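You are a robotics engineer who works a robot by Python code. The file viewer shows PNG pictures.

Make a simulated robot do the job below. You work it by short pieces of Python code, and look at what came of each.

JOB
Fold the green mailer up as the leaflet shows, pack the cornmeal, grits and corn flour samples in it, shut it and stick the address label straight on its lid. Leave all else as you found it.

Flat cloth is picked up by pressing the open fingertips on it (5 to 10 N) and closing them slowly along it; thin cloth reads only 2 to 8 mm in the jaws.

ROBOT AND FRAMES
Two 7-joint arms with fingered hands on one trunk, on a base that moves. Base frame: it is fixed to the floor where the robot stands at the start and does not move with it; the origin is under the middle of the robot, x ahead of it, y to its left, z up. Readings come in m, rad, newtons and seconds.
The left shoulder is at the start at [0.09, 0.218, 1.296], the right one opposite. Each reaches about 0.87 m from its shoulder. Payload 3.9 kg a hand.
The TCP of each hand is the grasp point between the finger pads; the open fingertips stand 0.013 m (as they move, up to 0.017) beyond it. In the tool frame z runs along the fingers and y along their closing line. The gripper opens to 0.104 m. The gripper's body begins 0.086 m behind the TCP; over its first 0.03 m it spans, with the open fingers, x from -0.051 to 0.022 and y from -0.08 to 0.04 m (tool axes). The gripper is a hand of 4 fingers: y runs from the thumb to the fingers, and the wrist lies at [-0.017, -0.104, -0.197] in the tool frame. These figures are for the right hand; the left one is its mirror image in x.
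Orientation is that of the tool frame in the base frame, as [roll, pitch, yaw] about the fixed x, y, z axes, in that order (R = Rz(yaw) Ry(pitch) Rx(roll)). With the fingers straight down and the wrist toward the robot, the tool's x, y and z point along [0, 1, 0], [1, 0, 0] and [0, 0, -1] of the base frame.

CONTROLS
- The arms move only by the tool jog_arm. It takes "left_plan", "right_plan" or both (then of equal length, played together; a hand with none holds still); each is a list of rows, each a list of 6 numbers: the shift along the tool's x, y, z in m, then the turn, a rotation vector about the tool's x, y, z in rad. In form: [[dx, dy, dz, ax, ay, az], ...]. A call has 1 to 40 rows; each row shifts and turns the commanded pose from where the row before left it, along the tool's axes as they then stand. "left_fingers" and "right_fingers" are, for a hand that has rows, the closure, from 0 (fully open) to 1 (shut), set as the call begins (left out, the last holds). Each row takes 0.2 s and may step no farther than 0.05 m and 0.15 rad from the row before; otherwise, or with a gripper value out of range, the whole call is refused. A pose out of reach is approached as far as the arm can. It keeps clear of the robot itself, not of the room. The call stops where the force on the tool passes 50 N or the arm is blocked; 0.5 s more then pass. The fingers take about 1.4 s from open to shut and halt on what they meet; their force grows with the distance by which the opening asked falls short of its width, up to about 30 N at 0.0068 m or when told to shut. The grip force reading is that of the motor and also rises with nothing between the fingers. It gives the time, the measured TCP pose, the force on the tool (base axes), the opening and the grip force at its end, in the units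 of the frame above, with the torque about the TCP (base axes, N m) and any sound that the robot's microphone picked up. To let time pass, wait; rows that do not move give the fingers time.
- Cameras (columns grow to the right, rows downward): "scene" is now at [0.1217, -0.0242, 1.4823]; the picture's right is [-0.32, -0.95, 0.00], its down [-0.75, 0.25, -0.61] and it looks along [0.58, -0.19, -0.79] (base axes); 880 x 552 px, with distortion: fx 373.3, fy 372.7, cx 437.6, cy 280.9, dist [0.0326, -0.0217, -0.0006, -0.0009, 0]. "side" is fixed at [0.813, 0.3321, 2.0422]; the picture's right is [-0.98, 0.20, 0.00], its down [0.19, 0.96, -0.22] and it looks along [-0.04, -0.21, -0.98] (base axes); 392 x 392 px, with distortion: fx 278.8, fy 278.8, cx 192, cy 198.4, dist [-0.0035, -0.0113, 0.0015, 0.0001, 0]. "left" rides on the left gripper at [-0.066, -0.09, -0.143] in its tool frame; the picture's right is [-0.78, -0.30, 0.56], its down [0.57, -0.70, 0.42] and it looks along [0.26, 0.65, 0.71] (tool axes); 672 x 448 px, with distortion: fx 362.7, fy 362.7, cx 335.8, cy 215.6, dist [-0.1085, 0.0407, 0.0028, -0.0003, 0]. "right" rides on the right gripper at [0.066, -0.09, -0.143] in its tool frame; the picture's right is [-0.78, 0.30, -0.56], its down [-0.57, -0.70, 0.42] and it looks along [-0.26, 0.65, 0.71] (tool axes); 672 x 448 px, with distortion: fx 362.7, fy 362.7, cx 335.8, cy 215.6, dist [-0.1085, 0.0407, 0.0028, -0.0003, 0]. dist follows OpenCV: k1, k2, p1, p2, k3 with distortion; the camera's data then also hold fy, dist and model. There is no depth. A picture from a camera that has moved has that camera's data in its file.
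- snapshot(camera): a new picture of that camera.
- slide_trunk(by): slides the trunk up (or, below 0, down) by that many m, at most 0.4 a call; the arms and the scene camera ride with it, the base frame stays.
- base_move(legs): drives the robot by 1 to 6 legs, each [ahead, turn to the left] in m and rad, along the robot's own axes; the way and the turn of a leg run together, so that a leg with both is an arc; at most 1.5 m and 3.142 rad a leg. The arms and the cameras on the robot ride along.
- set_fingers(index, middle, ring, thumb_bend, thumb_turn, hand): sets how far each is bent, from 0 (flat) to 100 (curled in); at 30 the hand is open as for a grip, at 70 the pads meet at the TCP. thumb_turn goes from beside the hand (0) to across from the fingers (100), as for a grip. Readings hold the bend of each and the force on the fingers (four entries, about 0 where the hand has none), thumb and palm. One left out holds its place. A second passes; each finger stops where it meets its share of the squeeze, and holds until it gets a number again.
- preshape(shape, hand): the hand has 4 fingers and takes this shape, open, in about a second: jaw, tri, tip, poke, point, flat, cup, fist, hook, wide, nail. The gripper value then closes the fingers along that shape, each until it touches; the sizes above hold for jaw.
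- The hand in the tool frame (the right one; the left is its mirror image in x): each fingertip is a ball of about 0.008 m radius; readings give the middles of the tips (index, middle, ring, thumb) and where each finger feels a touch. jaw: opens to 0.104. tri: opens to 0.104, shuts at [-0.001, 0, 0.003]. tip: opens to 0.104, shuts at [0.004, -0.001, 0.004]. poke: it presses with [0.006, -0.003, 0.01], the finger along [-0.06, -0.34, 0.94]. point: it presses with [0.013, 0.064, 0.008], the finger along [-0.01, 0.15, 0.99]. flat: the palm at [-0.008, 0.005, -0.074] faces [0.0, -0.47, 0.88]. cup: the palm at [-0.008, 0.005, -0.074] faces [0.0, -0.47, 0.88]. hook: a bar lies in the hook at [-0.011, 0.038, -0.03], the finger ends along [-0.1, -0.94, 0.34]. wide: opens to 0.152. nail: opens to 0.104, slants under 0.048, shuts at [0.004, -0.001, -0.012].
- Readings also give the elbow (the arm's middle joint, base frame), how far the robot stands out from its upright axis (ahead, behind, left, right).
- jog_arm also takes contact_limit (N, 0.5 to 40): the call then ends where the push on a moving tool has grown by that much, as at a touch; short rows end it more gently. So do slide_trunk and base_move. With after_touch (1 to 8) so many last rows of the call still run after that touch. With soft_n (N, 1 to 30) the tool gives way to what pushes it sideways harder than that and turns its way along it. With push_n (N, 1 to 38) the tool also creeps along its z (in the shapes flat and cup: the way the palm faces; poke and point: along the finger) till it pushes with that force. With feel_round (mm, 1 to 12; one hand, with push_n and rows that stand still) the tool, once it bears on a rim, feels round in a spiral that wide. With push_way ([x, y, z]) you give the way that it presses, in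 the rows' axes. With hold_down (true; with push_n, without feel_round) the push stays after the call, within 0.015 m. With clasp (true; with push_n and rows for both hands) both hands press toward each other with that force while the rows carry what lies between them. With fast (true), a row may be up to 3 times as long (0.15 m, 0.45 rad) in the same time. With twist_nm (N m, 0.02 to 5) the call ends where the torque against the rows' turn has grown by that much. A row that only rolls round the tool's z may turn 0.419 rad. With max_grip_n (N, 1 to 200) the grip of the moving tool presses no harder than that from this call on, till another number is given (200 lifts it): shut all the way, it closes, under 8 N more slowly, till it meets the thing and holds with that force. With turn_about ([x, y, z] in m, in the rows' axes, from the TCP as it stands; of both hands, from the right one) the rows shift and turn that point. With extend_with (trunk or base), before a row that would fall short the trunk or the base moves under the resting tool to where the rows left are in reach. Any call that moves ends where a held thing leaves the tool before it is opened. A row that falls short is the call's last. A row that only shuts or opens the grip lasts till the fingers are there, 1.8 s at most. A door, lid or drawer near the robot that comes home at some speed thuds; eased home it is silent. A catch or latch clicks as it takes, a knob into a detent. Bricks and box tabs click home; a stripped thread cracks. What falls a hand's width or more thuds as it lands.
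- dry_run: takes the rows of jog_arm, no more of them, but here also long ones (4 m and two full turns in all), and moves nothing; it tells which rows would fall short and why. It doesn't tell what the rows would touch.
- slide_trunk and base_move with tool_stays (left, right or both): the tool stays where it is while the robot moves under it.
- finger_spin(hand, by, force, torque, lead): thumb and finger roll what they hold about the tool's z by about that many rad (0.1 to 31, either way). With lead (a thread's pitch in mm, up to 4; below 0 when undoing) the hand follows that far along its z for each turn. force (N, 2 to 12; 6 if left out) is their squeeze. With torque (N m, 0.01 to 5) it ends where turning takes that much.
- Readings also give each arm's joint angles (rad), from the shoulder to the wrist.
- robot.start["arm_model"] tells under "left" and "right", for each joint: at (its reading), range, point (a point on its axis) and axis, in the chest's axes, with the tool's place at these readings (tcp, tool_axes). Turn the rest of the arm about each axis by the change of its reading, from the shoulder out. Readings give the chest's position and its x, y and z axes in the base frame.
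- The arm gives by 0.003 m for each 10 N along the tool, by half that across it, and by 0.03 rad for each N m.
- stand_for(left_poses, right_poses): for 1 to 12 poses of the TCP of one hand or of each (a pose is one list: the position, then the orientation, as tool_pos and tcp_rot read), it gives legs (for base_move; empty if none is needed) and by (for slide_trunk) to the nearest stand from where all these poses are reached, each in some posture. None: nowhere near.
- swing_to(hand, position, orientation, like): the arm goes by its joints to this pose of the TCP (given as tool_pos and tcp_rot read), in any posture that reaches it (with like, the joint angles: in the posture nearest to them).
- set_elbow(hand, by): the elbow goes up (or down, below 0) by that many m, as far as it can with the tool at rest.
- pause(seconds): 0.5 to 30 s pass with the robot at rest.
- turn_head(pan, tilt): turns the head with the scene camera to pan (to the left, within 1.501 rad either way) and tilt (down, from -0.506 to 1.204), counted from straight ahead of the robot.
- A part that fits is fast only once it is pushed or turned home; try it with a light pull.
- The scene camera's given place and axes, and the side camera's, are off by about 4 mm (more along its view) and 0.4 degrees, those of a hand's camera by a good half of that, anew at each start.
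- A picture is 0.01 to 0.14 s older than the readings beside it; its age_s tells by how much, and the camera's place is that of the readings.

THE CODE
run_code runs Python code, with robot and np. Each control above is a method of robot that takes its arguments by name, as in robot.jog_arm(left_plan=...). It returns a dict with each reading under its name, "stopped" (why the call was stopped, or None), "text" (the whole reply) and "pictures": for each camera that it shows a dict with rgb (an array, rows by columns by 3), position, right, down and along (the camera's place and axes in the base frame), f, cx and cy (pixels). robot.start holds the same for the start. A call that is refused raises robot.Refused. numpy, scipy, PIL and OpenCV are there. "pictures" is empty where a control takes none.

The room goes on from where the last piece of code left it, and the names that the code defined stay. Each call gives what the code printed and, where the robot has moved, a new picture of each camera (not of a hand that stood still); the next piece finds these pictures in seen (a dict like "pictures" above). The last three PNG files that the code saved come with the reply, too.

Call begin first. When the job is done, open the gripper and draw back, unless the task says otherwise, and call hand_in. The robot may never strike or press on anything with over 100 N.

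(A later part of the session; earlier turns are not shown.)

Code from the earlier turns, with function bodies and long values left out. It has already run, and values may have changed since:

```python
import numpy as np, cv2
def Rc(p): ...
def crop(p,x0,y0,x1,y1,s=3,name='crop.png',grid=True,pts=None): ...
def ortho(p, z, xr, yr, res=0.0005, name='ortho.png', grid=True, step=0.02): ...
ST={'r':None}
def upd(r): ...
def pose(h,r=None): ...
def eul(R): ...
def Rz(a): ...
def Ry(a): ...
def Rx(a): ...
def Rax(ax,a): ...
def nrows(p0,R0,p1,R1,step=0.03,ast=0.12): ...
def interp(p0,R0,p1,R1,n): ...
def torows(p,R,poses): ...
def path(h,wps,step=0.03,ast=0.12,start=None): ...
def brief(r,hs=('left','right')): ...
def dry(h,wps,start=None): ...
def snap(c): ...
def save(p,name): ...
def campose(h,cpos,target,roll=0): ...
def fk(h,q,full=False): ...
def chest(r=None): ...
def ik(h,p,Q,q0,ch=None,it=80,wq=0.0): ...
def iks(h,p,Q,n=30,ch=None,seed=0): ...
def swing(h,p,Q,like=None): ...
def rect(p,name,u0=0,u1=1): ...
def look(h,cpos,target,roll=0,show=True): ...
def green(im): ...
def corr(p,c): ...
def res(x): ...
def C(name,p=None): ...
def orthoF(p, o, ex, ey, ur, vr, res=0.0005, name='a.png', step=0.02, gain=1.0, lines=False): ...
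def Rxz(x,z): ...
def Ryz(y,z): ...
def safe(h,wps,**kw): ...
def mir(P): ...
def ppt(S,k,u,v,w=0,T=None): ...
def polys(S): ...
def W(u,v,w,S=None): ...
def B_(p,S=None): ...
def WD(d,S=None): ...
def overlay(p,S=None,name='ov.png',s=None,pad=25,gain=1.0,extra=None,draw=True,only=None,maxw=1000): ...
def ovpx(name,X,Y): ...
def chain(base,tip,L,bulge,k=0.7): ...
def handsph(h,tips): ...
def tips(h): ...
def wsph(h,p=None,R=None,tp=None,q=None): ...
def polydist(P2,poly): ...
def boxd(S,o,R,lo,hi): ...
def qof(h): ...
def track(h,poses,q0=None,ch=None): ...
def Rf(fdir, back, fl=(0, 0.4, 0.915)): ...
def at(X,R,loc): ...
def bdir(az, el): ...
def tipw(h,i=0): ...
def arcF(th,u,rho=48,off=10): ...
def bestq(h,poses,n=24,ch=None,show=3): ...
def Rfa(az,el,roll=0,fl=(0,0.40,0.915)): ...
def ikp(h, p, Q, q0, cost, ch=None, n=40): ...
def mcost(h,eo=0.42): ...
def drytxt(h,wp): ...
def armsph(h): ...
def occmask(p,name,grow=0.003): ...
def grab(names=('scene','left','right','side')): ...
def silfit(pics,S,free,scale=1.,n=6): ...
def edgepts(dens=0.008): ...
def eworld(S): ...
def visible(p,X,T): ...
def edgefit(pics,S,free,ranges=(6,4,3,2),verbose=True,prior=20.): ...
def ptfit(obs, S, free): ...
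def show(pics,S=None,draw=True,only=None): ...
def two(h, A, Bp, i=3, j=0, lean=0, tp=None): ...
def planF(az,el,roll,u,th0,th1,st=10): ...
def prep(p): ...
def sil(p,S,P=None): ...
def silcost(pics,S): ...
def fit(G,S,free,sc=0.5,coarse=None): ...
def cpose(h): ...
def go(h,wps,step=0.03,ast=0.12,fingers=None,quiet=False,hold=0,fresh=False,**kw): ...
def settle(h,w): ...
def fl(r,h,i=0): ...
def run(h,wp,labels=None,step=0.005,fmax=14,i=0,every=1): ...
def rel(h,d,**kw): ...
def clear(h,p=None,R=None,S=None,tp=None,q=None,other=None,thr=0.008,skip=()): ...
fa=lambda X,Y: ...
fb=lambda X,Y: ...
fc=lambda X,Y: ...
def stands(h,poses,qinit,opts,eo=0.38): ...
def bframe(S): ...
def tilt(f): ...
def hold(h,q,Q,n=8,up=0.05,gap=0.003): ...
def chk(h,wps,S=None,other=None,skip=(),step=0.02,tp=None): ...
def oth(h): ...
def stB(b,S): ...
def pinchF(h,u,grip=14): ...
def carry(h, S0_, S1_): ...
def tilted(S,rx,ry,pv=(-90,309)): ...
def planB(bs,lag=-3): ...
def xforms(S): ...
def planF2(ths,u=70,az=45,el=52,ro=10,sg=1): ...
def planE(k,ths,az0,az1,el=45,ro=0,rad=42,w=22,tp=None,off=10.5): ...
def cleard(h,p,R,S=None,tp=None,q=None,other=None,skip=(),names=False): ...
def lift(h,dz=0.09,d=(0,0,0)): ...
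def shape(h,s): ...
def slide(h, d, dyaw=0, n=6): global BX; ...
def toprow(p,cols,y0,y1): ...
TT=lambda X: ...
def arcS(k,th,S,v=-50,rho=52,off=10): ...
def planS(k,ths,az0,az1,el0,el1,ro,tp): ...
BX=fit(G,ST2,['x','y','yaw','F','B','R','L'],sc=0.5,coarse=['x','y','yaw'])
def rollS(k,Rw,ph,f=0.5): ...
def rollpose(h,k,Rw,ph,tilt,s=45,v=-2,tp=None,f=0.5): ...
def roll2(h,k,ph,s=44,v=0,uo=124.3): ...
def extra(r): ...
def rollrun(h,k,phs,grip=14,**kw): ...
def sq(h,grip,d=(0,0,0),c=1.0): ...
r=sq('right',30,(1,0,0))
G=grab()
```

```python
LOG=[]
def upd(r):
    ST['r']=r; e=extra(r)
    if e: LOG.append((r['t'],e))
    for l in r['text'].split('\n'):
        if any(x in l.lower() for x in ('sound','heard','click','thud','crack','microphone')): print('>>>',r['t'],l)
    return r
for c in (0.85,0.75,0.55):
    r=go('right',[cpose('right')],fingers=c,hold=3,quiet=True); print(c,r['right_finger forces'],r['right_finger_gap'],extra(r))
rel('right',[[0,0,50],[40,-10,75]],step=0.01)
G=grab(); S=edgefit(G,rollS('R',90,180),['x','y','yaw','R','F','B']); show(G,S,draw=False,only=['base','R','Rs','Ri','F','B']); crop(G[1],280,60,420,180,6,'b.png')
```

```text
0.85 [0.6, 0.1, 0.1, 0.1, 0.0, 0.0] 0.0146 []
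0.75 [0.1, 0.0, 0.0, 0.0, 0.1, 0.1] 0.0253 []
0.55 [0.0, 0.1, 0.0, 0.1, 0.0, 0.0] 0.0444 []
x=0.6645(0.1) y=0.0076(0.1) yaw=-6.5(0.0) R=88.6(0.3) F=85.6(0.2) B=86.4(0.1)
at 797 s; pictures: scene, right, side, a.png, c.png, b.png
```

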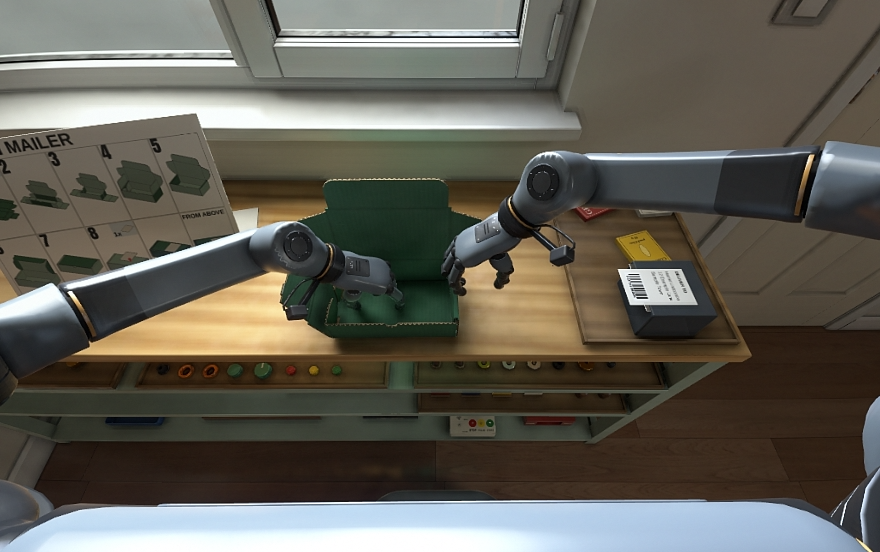

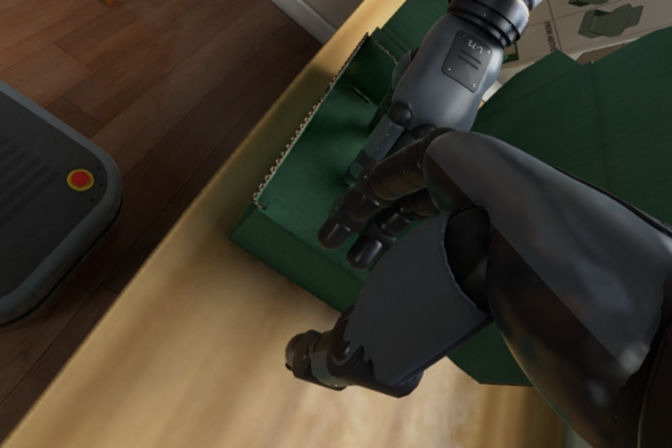

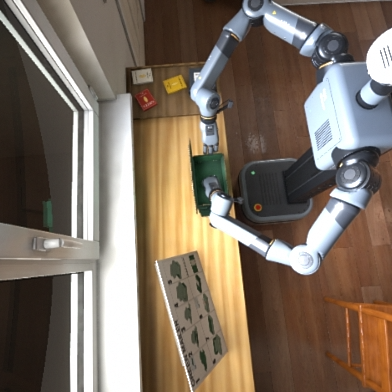

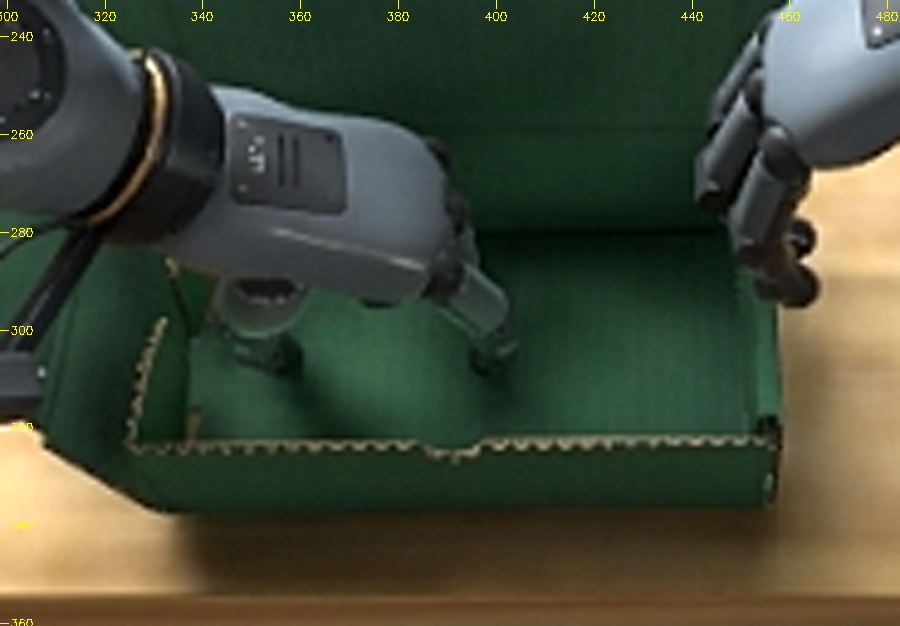

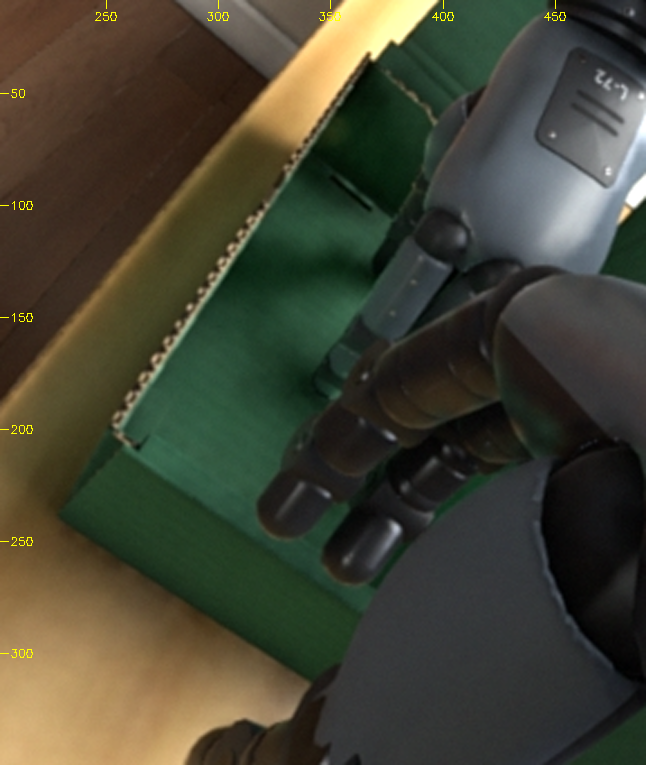

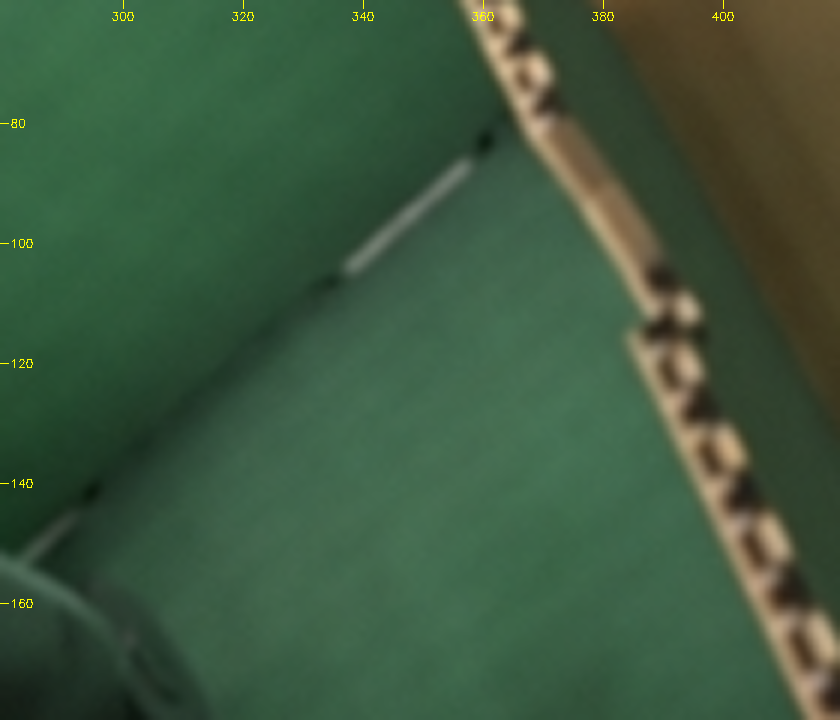

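```python
import inspect
print(BX)
BX.update(dict(x=0.6645,y=0.0076,yaw=-6.5,F=85.6,B=86.4,R=89,Rs=90,Ri=90,L=65))
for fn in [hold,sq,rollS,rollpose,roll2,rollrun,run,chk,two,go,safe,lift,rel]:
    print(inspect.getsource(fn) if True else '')
```

```text
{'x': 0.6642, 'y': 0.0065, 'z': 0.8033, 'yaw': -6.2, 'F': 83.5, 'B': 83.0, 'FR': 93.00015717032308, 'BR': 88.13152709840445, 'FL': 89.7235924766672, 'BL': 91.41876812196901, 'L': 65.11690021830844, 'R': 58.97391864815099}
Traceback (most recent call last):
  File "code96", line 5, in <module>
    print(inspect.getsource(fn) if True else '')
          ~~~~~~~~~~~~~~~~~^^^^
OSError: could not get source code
at 797 s; pictures: none, as the robot has not moved
```

```python
import glob
s=open('lib8.py').read(); i=s.find('def cpose'); print(s[i-200:i+2200]); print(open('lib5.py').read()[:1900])
G=grab(); S=edgefit(G,BX,['x','y','yaw','F','B','L','R','lid']); show(G,S)
```

```text
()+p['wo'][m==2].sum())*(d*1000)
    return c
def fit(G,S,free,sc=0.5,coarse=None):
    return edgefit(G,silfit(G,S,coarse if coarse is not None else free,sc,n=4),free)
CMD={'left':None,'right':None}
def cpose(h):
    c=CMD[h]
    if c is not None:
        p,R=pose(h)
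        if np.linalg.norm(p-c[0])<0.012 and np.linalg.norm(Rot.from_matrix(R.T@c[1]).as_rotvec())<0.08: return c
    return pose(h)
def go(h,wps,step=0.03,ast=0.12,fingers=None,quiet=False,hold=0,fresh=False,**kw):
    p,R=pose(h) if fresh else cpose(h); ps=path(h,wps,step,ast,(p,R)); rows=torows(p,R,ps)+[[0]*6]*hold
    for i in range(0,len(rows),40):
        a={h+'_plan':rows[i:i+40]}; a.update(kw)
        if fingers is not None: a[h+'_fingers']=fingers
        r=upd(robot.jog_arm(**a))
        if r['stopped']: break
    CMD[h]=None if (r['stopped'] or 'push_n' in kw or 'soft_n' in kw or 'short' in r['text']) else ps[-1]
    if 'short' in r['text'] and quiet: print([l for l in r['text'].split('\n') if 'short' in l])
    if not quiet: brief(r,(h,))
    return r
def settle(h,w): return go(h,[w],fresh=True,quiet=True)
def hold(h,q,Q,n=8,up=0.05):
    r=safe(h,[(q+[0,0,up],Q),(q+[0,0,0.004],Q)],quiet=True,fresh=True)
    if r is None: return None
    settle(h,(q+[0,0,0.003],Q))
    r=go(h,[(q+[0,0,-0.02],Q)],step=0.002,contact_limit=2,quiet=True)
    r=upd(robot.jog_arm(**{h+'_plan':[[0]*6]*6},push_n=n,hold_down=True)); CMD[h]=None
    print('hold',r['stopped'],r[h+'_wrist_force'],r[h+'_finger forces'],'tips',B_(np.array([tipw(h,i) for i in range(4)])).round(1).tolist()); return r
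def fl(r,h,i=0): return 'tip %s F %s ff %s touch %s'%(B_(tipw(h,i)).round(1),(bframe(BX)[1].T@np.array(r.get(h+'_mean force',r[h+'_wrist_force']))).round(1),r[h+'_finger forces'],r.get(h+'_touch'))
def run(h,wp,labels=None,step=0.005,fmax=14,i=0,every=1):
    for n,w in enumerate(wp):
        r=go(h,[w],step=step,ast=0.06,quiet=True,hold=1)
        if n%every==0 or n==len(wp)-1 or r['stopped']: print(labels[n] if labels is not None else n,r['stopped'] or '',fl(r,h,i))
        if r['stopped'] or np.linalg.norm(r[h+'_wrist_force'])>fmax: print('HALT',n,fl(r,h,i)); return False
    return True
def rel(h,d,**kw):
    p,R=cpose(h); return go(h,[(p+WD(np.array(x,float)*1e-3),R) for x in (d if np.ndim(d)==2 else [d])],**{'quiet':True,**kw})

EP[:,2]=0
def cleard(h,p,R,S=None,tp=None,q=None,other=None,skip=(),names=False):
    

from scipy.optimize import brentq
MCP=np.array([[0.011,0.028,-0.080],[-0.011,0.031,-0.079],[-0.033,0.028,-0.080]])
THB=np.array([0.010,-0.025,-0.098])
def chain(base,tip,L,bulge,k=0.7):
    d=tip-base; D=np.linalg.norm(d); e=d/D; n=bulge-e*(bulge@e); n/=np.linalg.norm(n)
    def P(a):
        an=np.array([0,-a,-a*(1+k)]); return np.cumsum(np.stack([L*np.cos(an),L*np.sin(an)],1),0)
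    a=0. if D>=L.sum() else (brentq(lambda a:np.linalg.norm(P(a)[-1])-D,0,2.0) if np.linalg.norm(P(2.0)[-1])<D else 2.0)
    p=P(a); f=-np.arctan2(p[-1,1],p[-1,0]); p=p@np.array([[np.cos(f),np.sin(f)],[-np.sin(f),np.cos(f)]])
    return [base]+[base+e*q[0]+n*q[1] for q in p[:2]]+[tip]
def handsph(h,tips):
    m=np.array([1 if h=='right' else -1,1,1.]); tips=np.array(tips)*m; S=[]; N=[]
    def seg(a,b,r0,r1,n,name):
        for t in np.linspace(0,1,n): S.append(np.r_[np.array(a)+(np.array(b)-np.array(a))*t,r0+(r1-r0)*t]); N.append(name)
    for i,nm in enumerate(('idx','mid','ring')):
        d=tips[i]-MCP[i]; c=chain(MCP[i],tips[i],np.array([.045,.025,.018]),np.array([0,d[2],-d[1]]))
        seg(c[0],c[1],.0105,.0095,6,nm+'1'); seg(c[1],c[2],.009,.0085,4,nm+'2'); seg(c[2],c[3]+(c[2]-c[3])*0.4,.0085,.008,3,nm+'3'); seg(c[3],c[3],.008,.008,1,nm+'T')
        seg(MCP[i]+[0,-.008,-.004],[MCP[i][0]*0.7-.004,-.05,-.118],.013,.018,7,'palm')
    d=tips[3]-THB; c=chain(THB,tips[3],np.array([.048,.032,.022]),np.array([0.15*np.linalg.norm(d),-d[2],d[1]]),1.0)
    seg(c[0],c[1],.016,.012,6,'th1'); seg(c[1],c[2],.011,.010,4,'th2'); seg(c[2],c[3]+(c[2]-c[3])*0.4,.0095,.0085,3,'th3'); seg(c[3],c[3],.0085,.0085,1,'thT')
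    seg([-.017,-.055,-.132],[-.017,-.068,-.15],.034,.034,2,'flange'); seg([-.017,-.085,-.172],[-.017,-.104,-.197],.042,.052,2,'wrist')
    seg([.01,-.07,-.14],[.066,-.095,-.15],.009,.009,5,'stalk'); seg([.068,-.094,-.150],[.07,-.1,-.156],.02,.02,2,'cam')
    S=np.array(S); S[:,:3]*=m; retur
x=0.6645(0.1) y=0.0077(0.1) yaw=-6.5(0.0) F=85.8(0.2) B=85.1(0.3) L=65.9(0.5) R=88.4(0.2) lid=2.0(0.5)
at 797 s; pictures: a.png, b.png, c.png
```

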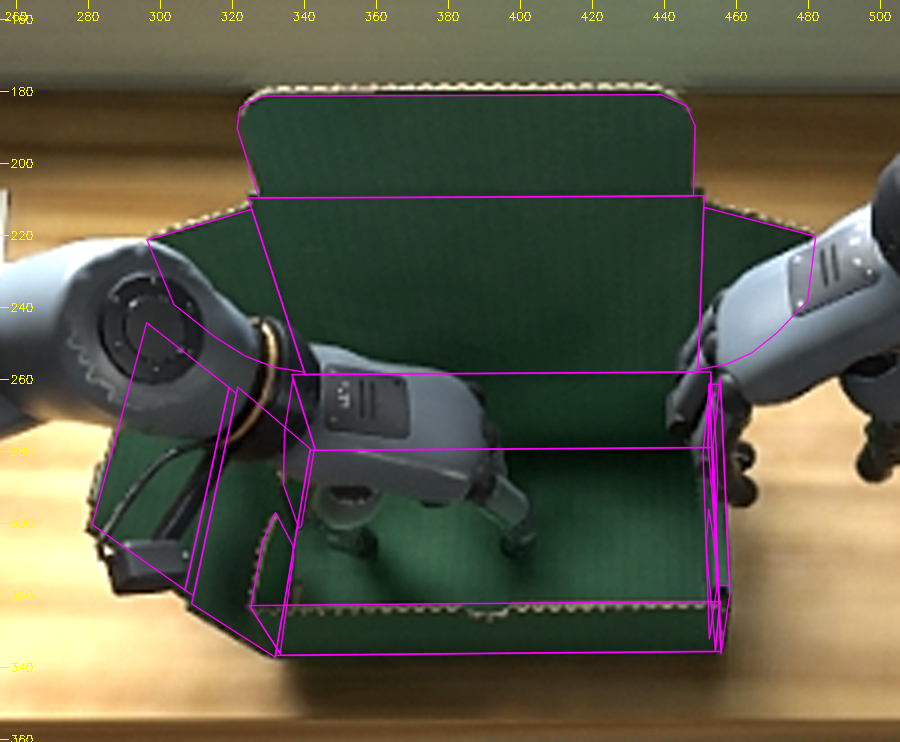

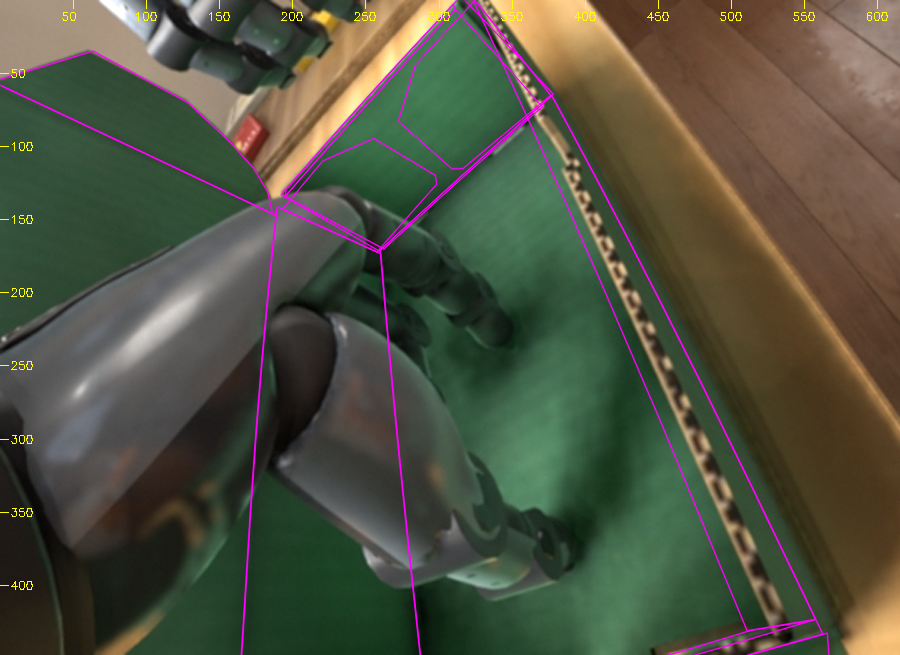

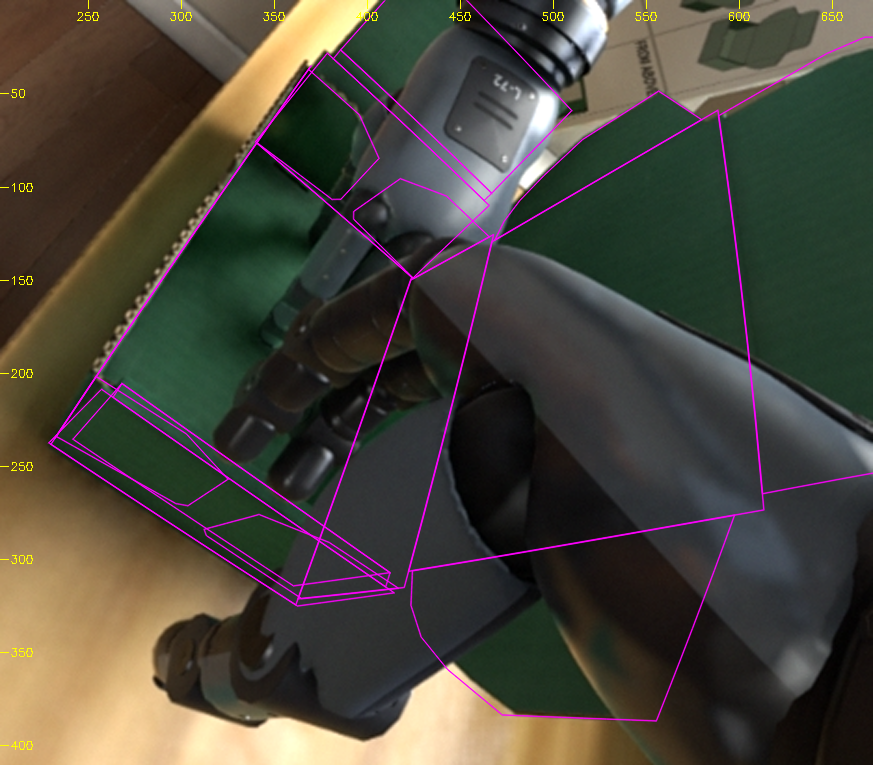

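```python
BX.update(x=S['x'],y=S['y'],yaw=S['yaw'],F=85.8,B=85.8,L=65.5,R=89,lid=1)
for h in ('left','right'):
    p,R=pose(h); print(h,B_(p).round(0),(bframe(BX)[1].T@R).round(2).tolist(),qof(h).round(2),ST['r'][h+'_elbow'])
p,R=pose('left')
m=chk('left',[(p+[0,0,0.03],R),(p+[0,0,0.17]+WD([-0.0,-0.02,0]),R)],BX,oth('left'))
print(tips('left'),tips('right'))
tpJ=tips('right')
seq=[(50,0,15),(62,0,18),(75,0,22),(90,0,26),(90,15,29),(90,30,32),(90,45,34),(90,60,35),(90,75,35)]
import dis
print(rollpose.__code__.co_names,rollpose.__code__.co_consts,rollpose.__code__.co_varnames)
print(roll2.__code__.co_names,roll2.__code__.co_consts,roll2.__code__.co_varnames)
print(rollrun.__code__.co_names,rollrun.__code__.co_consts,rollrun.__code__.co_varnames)
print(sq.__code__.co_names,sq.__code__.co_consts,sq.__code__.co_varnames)
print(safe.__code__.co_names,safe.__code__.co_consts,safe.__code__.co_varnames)
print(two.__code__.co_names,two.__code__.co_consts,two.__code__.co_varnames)
```

```text
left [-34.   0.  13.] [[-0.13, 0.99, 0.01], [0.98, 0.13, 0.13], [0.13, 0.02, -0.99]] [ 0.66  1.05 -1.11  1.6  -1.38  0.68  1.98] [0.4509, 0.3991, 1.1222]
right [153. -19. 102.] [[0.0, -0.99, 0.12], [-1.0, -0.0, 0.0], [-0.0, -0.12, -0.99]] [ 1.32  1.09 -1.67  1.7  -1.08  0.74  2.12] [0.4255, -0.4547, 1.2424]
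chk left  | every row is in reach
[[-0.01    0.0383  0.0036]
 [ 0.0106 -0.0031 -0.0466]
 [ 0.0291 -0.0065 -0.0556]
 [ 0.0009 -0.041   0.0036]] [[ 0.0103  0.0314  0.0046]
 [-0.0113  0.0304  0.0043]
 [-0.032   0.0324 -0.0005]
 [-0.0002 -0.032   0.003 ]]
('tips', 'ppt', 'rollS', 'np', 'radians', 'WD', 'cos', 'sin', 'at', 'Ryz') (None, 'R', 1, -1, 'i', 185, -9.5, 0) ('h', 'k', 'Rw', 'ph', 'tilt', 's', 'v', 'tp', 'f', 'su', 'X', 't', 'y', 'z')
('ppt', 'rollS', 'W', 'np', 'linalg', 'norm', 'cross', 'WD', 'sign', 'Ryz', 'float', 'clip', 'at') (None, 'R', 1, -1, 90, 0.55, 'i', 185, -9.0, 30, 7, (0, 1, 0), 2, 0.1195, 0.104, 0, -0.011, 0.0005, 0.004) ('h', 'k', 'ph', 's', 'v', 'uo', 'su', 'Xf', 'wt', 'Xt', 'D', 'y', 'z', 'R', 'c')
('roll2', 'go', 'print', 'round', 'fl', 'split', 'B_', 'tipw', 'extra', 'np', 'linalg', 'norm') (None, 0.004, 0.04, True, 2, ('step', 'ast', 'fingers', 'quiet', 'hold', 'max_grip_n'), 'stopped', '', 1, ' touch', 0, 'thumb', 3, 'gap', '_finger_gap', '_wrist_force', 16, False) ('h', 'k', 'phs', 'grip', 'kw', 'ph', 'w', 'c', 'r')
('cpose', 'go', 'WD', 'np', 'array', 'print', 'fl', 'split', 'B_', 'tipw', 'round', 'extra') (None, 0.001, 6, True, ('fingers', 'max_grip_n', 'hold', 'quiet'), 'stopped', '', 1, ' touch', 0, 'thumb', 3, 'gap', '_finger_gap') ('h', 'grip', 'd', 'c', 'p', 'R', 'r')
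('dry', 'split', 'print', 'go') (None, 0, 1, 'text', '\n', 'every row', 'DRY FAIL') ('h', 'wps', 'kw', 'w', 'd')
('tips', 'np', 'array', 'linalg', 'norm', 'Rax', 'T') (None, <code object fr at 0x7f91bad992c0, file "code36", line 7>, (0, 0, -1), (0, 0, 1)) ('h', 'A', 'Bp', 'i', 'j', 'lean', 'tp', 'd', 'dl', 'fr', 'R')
at 797 s; pictures: scene, side
```

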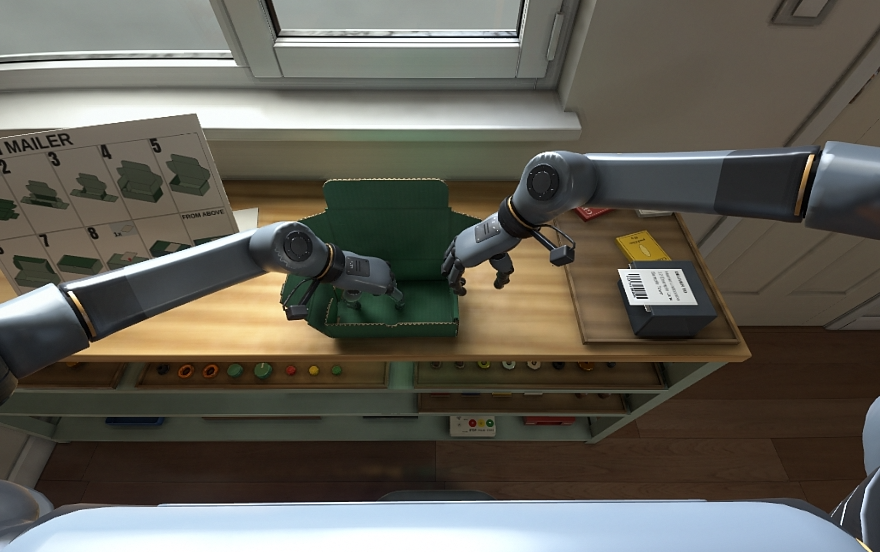

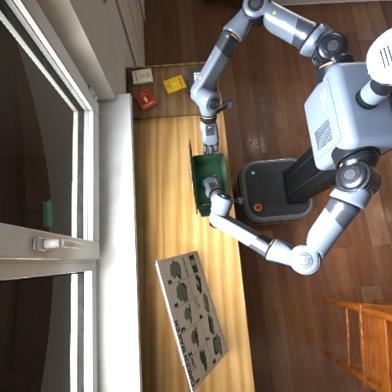

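```python
p,R=pose('left')
r=go('left',[(p+[0,0,0.03],R),(p+[0,0,0.165]+WD([-0.0,-0.02,0]),R)],fresh=True)
shape('left','jaw'); r=go('left',[cpose('left')],fingers=0.43,hold=5,quiet=True); print(tips('left'))
h='left';k='L'
wp=[rollpose(h,k,a,b,t) for a,b,t in seq]
for s_,w in zip(seq,wp): print(s_,B_(w[0]).round(0))
w0=wp[0]
pre=(w0[0]+WD([-0.018,0,0]),w0[1])
p,R=pose(h)
hi=(pre[0]+WD([-0.02,-0.02,0])*1+[0,0,0.10],pre[1])
print(B_(p),B_(hi[0]))
m=chk(h,[(W(-150,-30,185),R),hi,pre],BX,oth(h))
```

```text
t 798.2 stopped: None
 left pos [0.649, 0.0466, 0.9728] rot [3.122, -0.125, 0.02] F [-0.1, 1.1, -0.2] T [0.01, -0.01, 0.02] gap 0.0746 ff [0.0, 0.0, 0.0, 0.0, 0.0, 0.0]
  | left joints allow a turn about the tool's z of: [5.585, -0.349]
[[-0.01    0.0374  0.0046]
 [ 0.0114  0.0373  0.0043]
 [ 0.0334  0.0384  0.    ]
 [-0.0003 -0.0379  0.0035]]
(50, 0, 15) [-233.  -13.   76.]
(62, 0, 18) [-214.  -13.   90.]
(75, 0, 22) [-190.  -13.   99.]
(90, 0, 26) [-160.  -13.  103.]
(90, 15, 29) [-146.  -13.  102.]
(90, 30, 32) [-133.  -13.   97.]
(90, 45, 34) [-121.  -13.   91.]
(90, 60, 35) [-111.  -13.   82.]
(90, 75, 35) [-103.  -13.   72.]
[-37.0357 -19.3757 169.    ] [-271.34    -33.4     176.4882]
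chk left  | every row is in reach
at 802 s; pictures: scene, left, side
```

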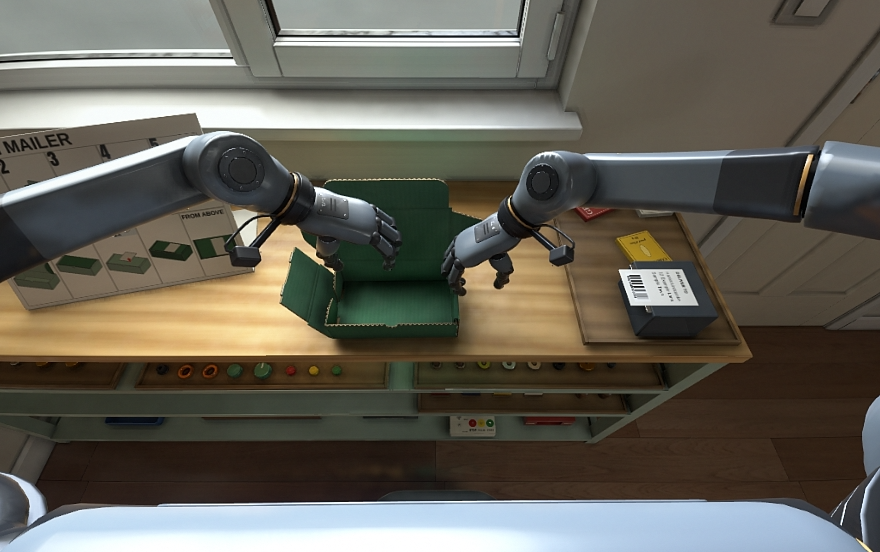

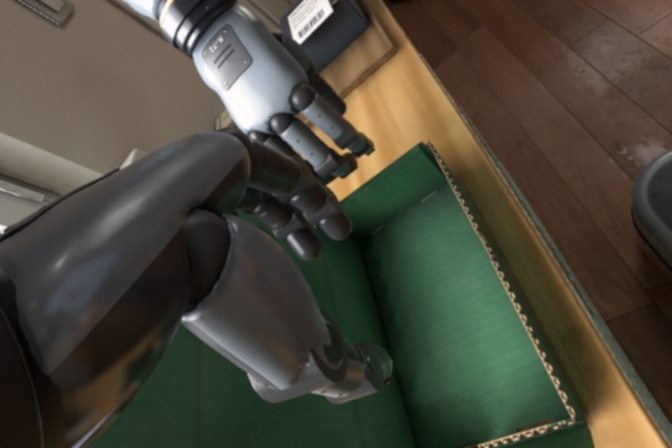

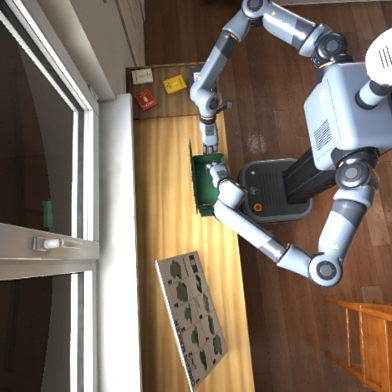

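```python
p,R=pose('left')
r=go('left',[(W(-150,-30,185),R),hi],fresh=True)
p,R=pose('right'); r=go('right',[(p+[0,0,0.06],R)],fresh=True,quiet=True)
shape('right','tip'); r=go('right',[cpose('right')],fingers=0.3,hold=6,quiet=True); print(tips('right'))
q,Q=two('right',W(82,-5,9),W(-5,-5,9),lean=-7)
m=chk('right',[(q+[0,0,0.15],Q),(q+[0,0,0.004],Q)],BX,oth('right'))
print(B_(q))
```

```text
t 804.7 stopped: None
 left pos [0.6605, 0.2805, 0.9799] rot [2.878, 0.006, -0.113] F [-0.4, -0.2, 0.0] T [0.02, 0.02, 0.02] gap 0.0591 ff [0.1, 0.0, 0.1, 0.0, 0.0, 0.0]
  | left joints allow a turn about the tool's z of: [4.363, -4.189]
[[ 0.0109  0.0431  0.0045]
 [-0.011  -0.0034 -0.046 ]
 [-0.03   -0.0072 -0.0538]
 [ 0.0004 -0.0453  0.0034]]
chk right base/thT:3 table/thT:6 | every row is in reach
[37.1088  0.2155 13.625 ]
at 810 s; pictures: scene, right, left, side
```

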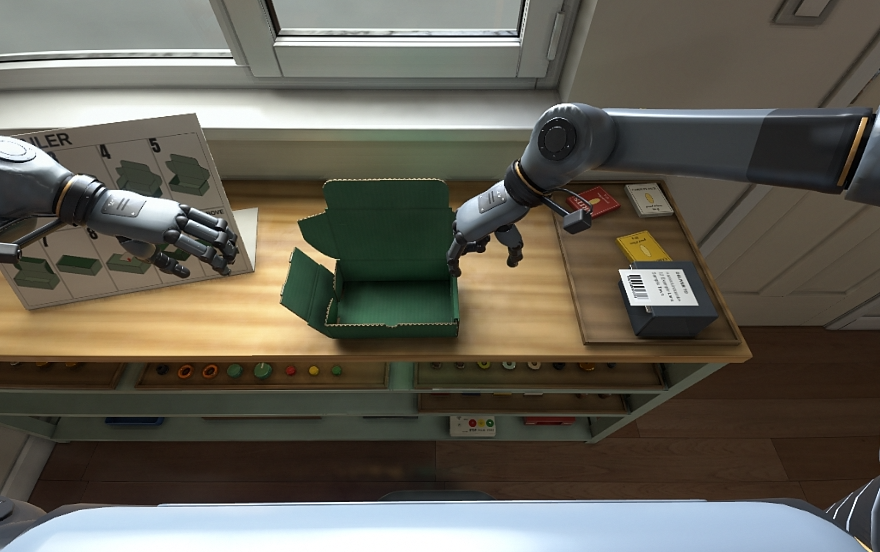

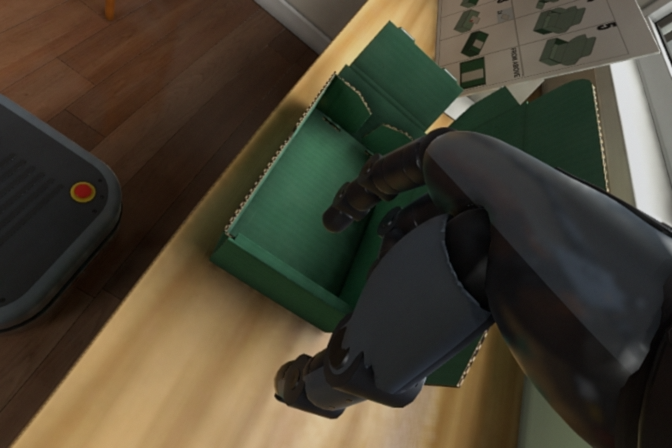

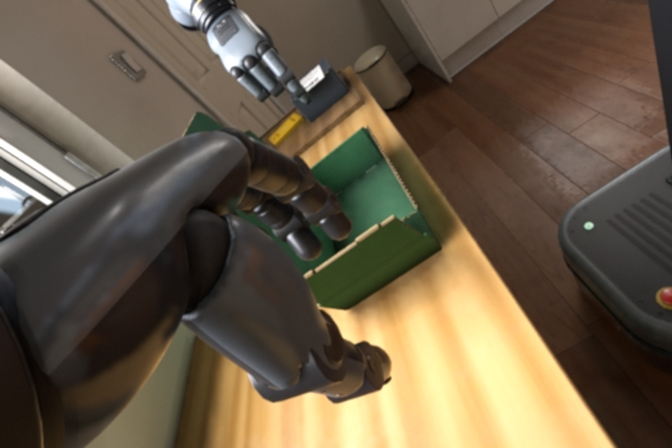

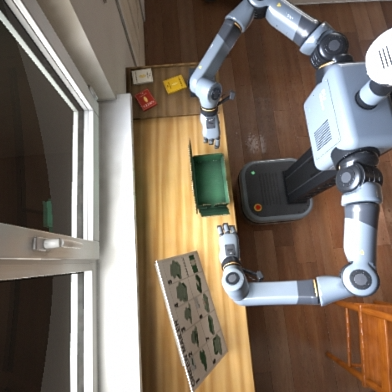

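```python
G=grab(); S=edgefit(G,BX,['x','y','yaw','F','B','L','R','lid','FL','BL','Ls']); show(G,S)
BX.update({k_:S[k_] for k_ in ['x','y','yaw','F','B','L','lid','FL','BL']})
q,Q=two('right',W(82,-5,9),W(-5,-5,9),lean=-7)
r=hold('right',q,Q,n=18,up=0.15)
```

```text
x=0.6634(0.1) y=0.0070(0.1) yaw=-6.2(0.1) F=86.5(0.2) B=85.4(0.4) L=67.2(0.4) R=91.7(0.2) lid=1.7(0.6) FL=91.6(0.7) BL=93.1(0.6) Ls=-4.9(0.9)
hold None [-1.8, 0.0, 18.2] [4.2, 0.0, 0.1, 0.0, 13.8, 0.0] tips [[-9.5, -4.1, 7.9], [39.6, 5.8, 59.7], [45.6, 23.2, 69.7], [80.4, -2.7, 9.3]]
at 816 s; pictures: scene, right, side, a.png, b.png, c.png
```

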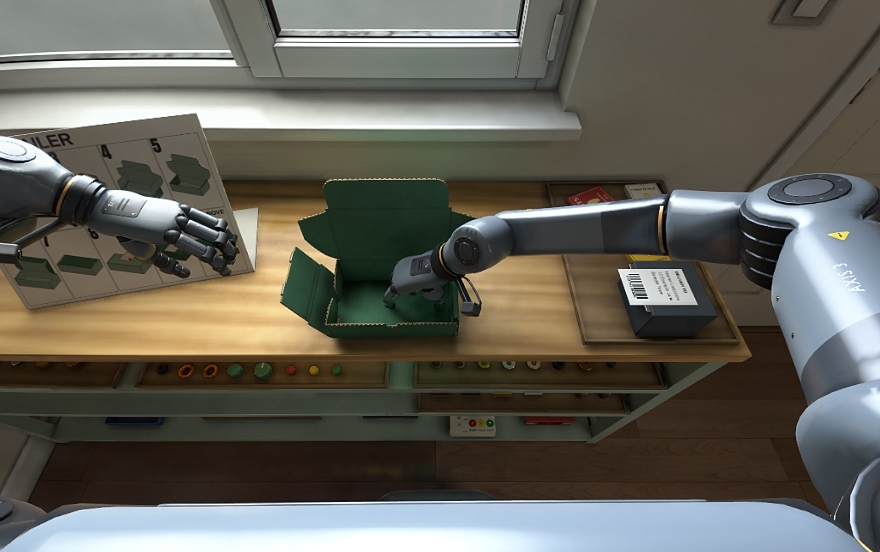

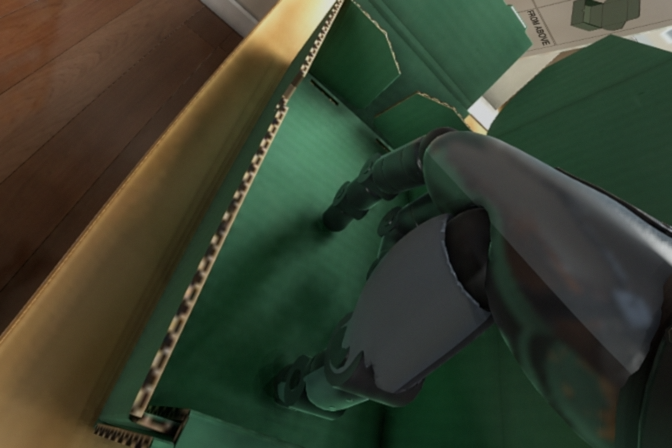

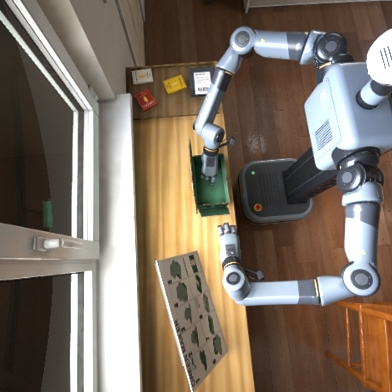

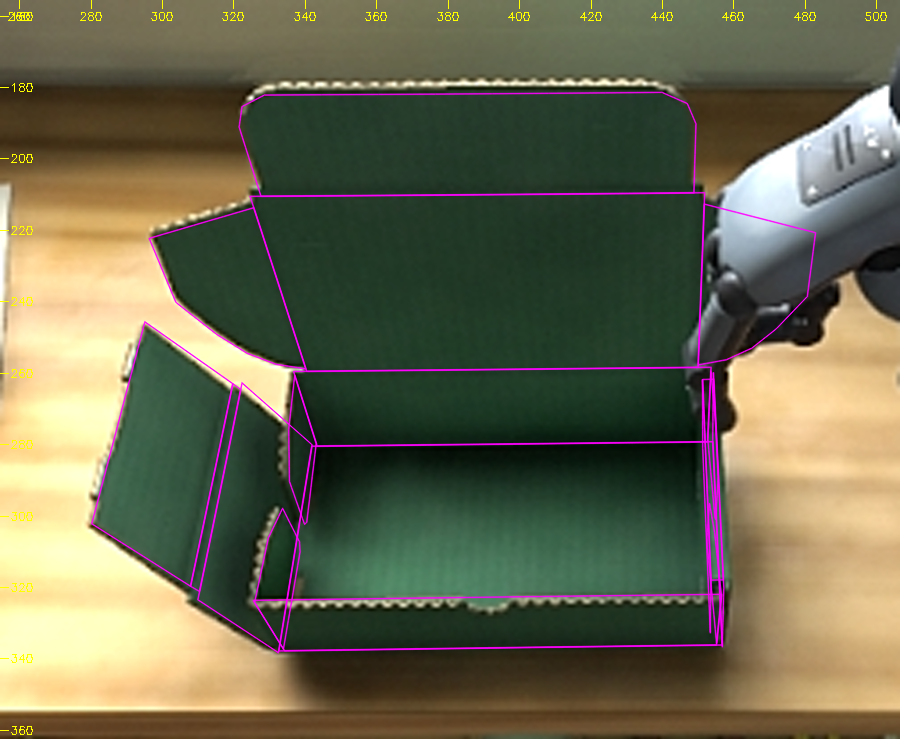

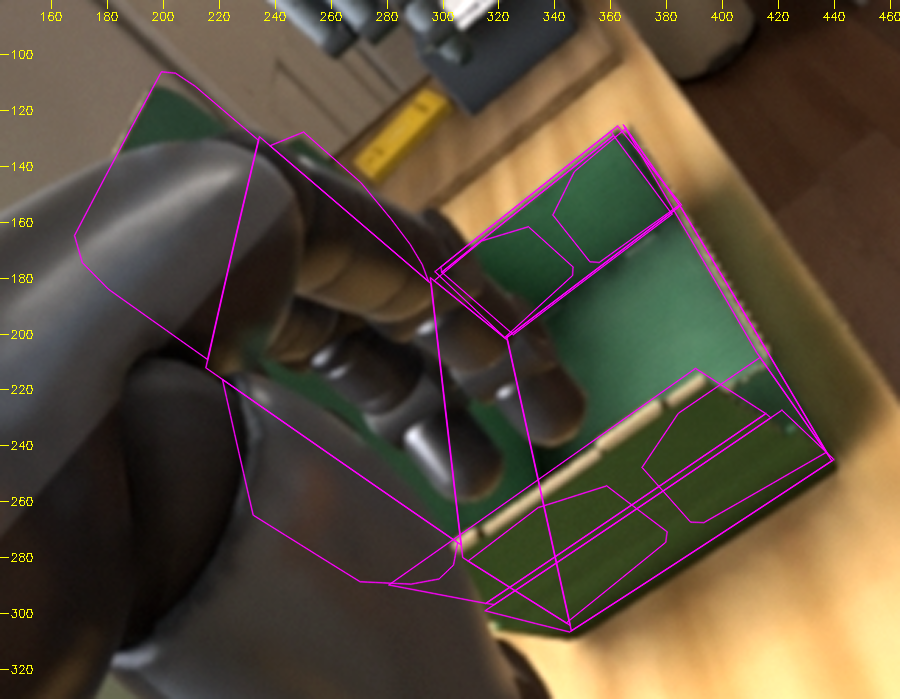

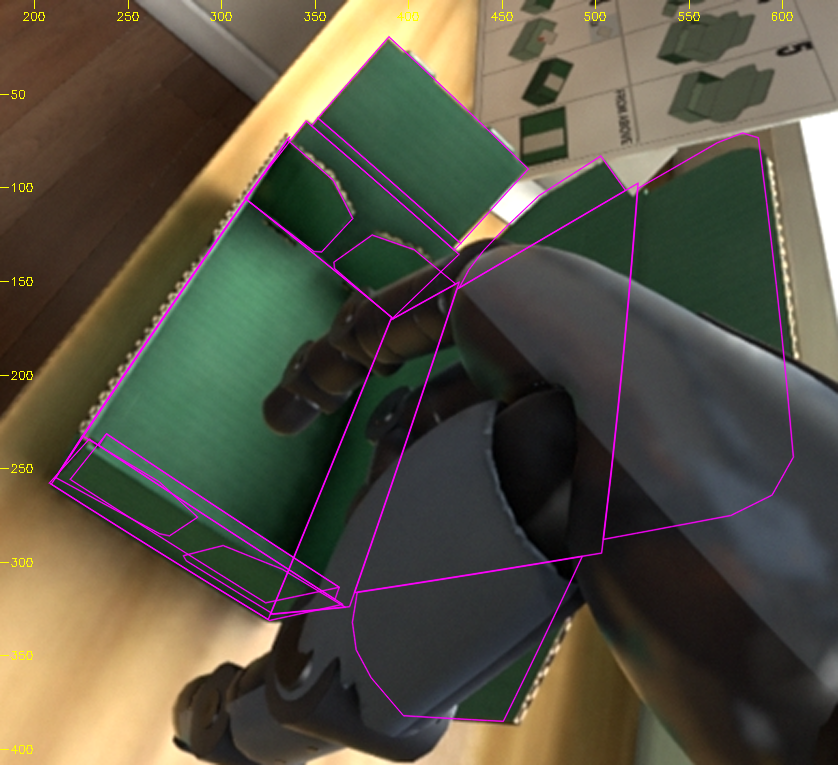

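```python
h='left';k='L'
wp=[rollpose(h,k,a,b,t) for a,b,t in seq]
m=chk(h,[(wp[0][0]+WD([-0.005,0,0]),wp[0][1])],BX,oth(h))
m2=chk(h,[(wp[0][0]+WD([-0.005,0,0]),wp[0][1])]+wp,None,oth(h))
if m['ok'] and m2['ok']:
    go(h,[(wp[0][0]+WD([-0.005,0,0]),wp[0][1])],quiet=True); settle(h,wp[0])
    ok=run(h,wp,seq,fmax=12,i=1)
```

```text
chk left  | every row is in reach
chk left  | every row is in reach
(50, 0, 15)  tip [-195.    -1.1   81.5] F [-0.1 -0.1 -0.1] ff [0.1, 0.0, 0.0, 0.0, 0.1, 0.0] touch None
(62, 0, 18)  tip [-176.7   -2.4   94.9] F [-0.2  1.  -0.6] ff [0.1, 0.1, 0.1, 0.0, 0.0, 0.0] touch None
(75, 0, 22)  tip [-152.5   -2.5  108.2] F [ 0.1 -0.4  0.4] ff [0.0, 0.3, 0.0, 0.1, 0.0, 0.1] touch [None, [0.0109, 0.0573, -0.0068], None, None]
(90, 0, 26)  tip [-121.7   -2.3  114.5] F [ 0.3 -0.9 -0.3] ff [0.1, 0.4, 0.0, 0.1, 0.1, 0.0] touch [None, [0.0117, 0.0575, -0.0019], None, None]
(90, 15, 29)  tip [-110.9   -2.2  112.5] F [-0.2  0.7  0.7] ff [0.3, 0.9, 0.0, 0.0, 0.1, 0.0] touch [None, [0.0108, 0.054, -0.0007], None, None]
(90, 30, 32)  tip [-99.8  -0.8 111.2] F [-2.5 -1.  -0.6] ff [1.9, 0.1, 0.0, 0.0, 0.0, 0.0] touch [[-0.0073, 0.0396, 0.0118], None, None, None]
(90, 45, 34)  tip [-89.8  -1.3 106.5] F [-1.7 -0.8  0.6] ff [1.6, 0.1, 0.0, 0.0, 0.0, 0.0] touch [[-0.0144, 0.0415, 0.012], None, None, None]
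(90, 60, 35)  tip [-77.4  -2.7  98.8] F [-1.6  0.2  1.7] ff [0.0, 1.9, 0.1, 0.0, 0.0, 0.1] touch [None, [0.01, 0.0363, 0.0124], None, None]
(90, 75, 35)  tip [-70.   -0.8  90. ] F [-0.9  0.7  1.8] ff [0.0, 1.8, 0.1, 0.0, 0.1, 0.1] touch [None, [0.0095, 0.0382, 0.0128], None, None]
at 831 s; pictures: scene, right, left, side
```

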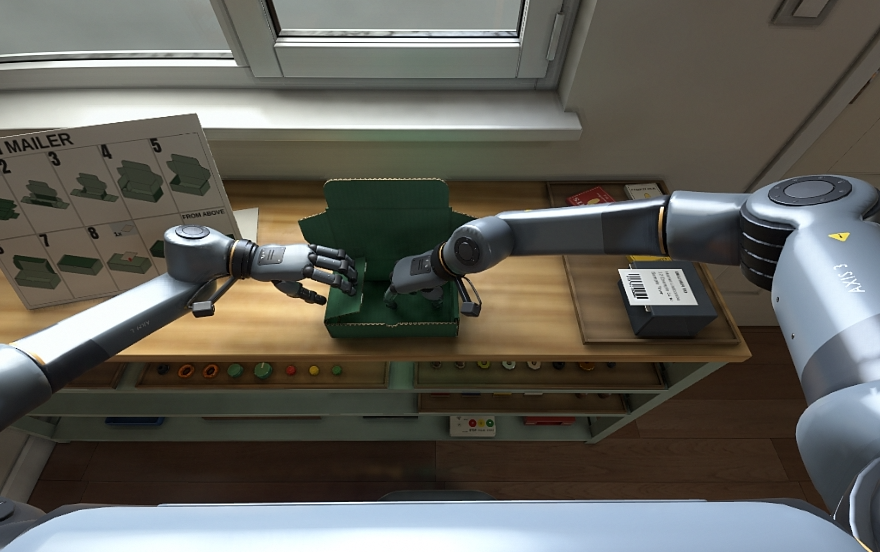

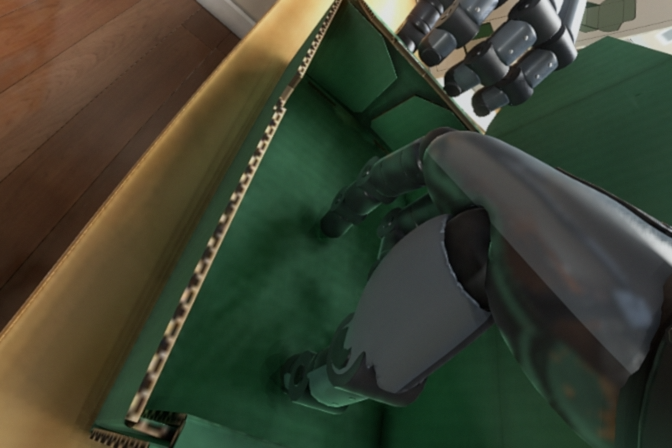

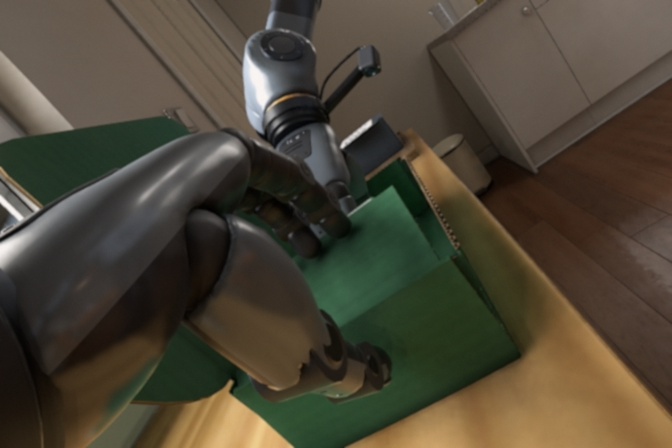

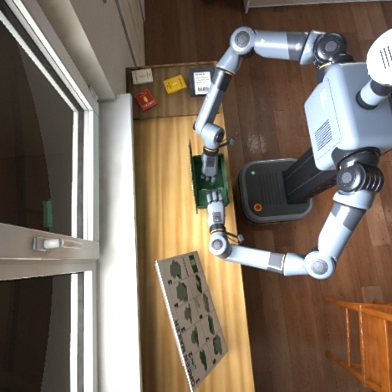

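```python
ws=[roll2(h,k,ph) for ph in [88,98,108,118,128,140,150,159,167,174,180]]
print(type(ws[0]),len(ws[0]))
wl=[w[0] for w in ws]
m=chk(h,wl,None,oth(h))
if m['ok']: ok=rollrun(h,k,[88,98,108,118,128,140])
```

```text
<class 'tuple'> 2
chk left  | every row is in reach
88 0.43  tip [-67.7   1.2  80.7] F [-2.  -0.9  2.5] ff [0.3, 1.3, 0.1, 0.1, 2.1, 0.0] thumb [-126.   -9.   31.] gap 0.0608 []
98 0.46  tip [-66.2  -0.4  70.4] F [-3.2  0.1  2.9] ff [0.8, 0.0, 0.6, 0.1, 3.1, 0.0] thumb [-125.  -12.   30.] gap 0.0549 []
108 0.5  tip [-65.6  -0.4  61.8] F [-3.8 -0.2  3.5] ff [0.6, 0.0, 0.7, 0.1, 2.6, 0.1] thumb [-126.  -11.   30.] gap 0.0515 []
118 0.54  tip [-66.7   0.4  54.5] F [-3.2 -0.2  4.3] ff [1.3, 0.1, 0.5, 0.1, 2.6, 0.0] thumb [-127.  -11.   29.] gap 0.0474 []
128 0.59  tip [-68.6  -0.2  46.4] F [-2.5 -0.1  3.8] ff [1.8, 0.3, 0.4, 0.0, 3.8, 0.1] thumb [-126.  -10.   28.] gap 0.0435 []
140 0.65  tip [-73.3   1.2  39.8] F [-1.9  0.1  3.7] ff [2.1, 0.3, 0.1, 0.0, 5.6, 0.0] thumb [-125.  -10.   30.] gap 0.0358 []
at 840 s; pictures: scene, left, side
```

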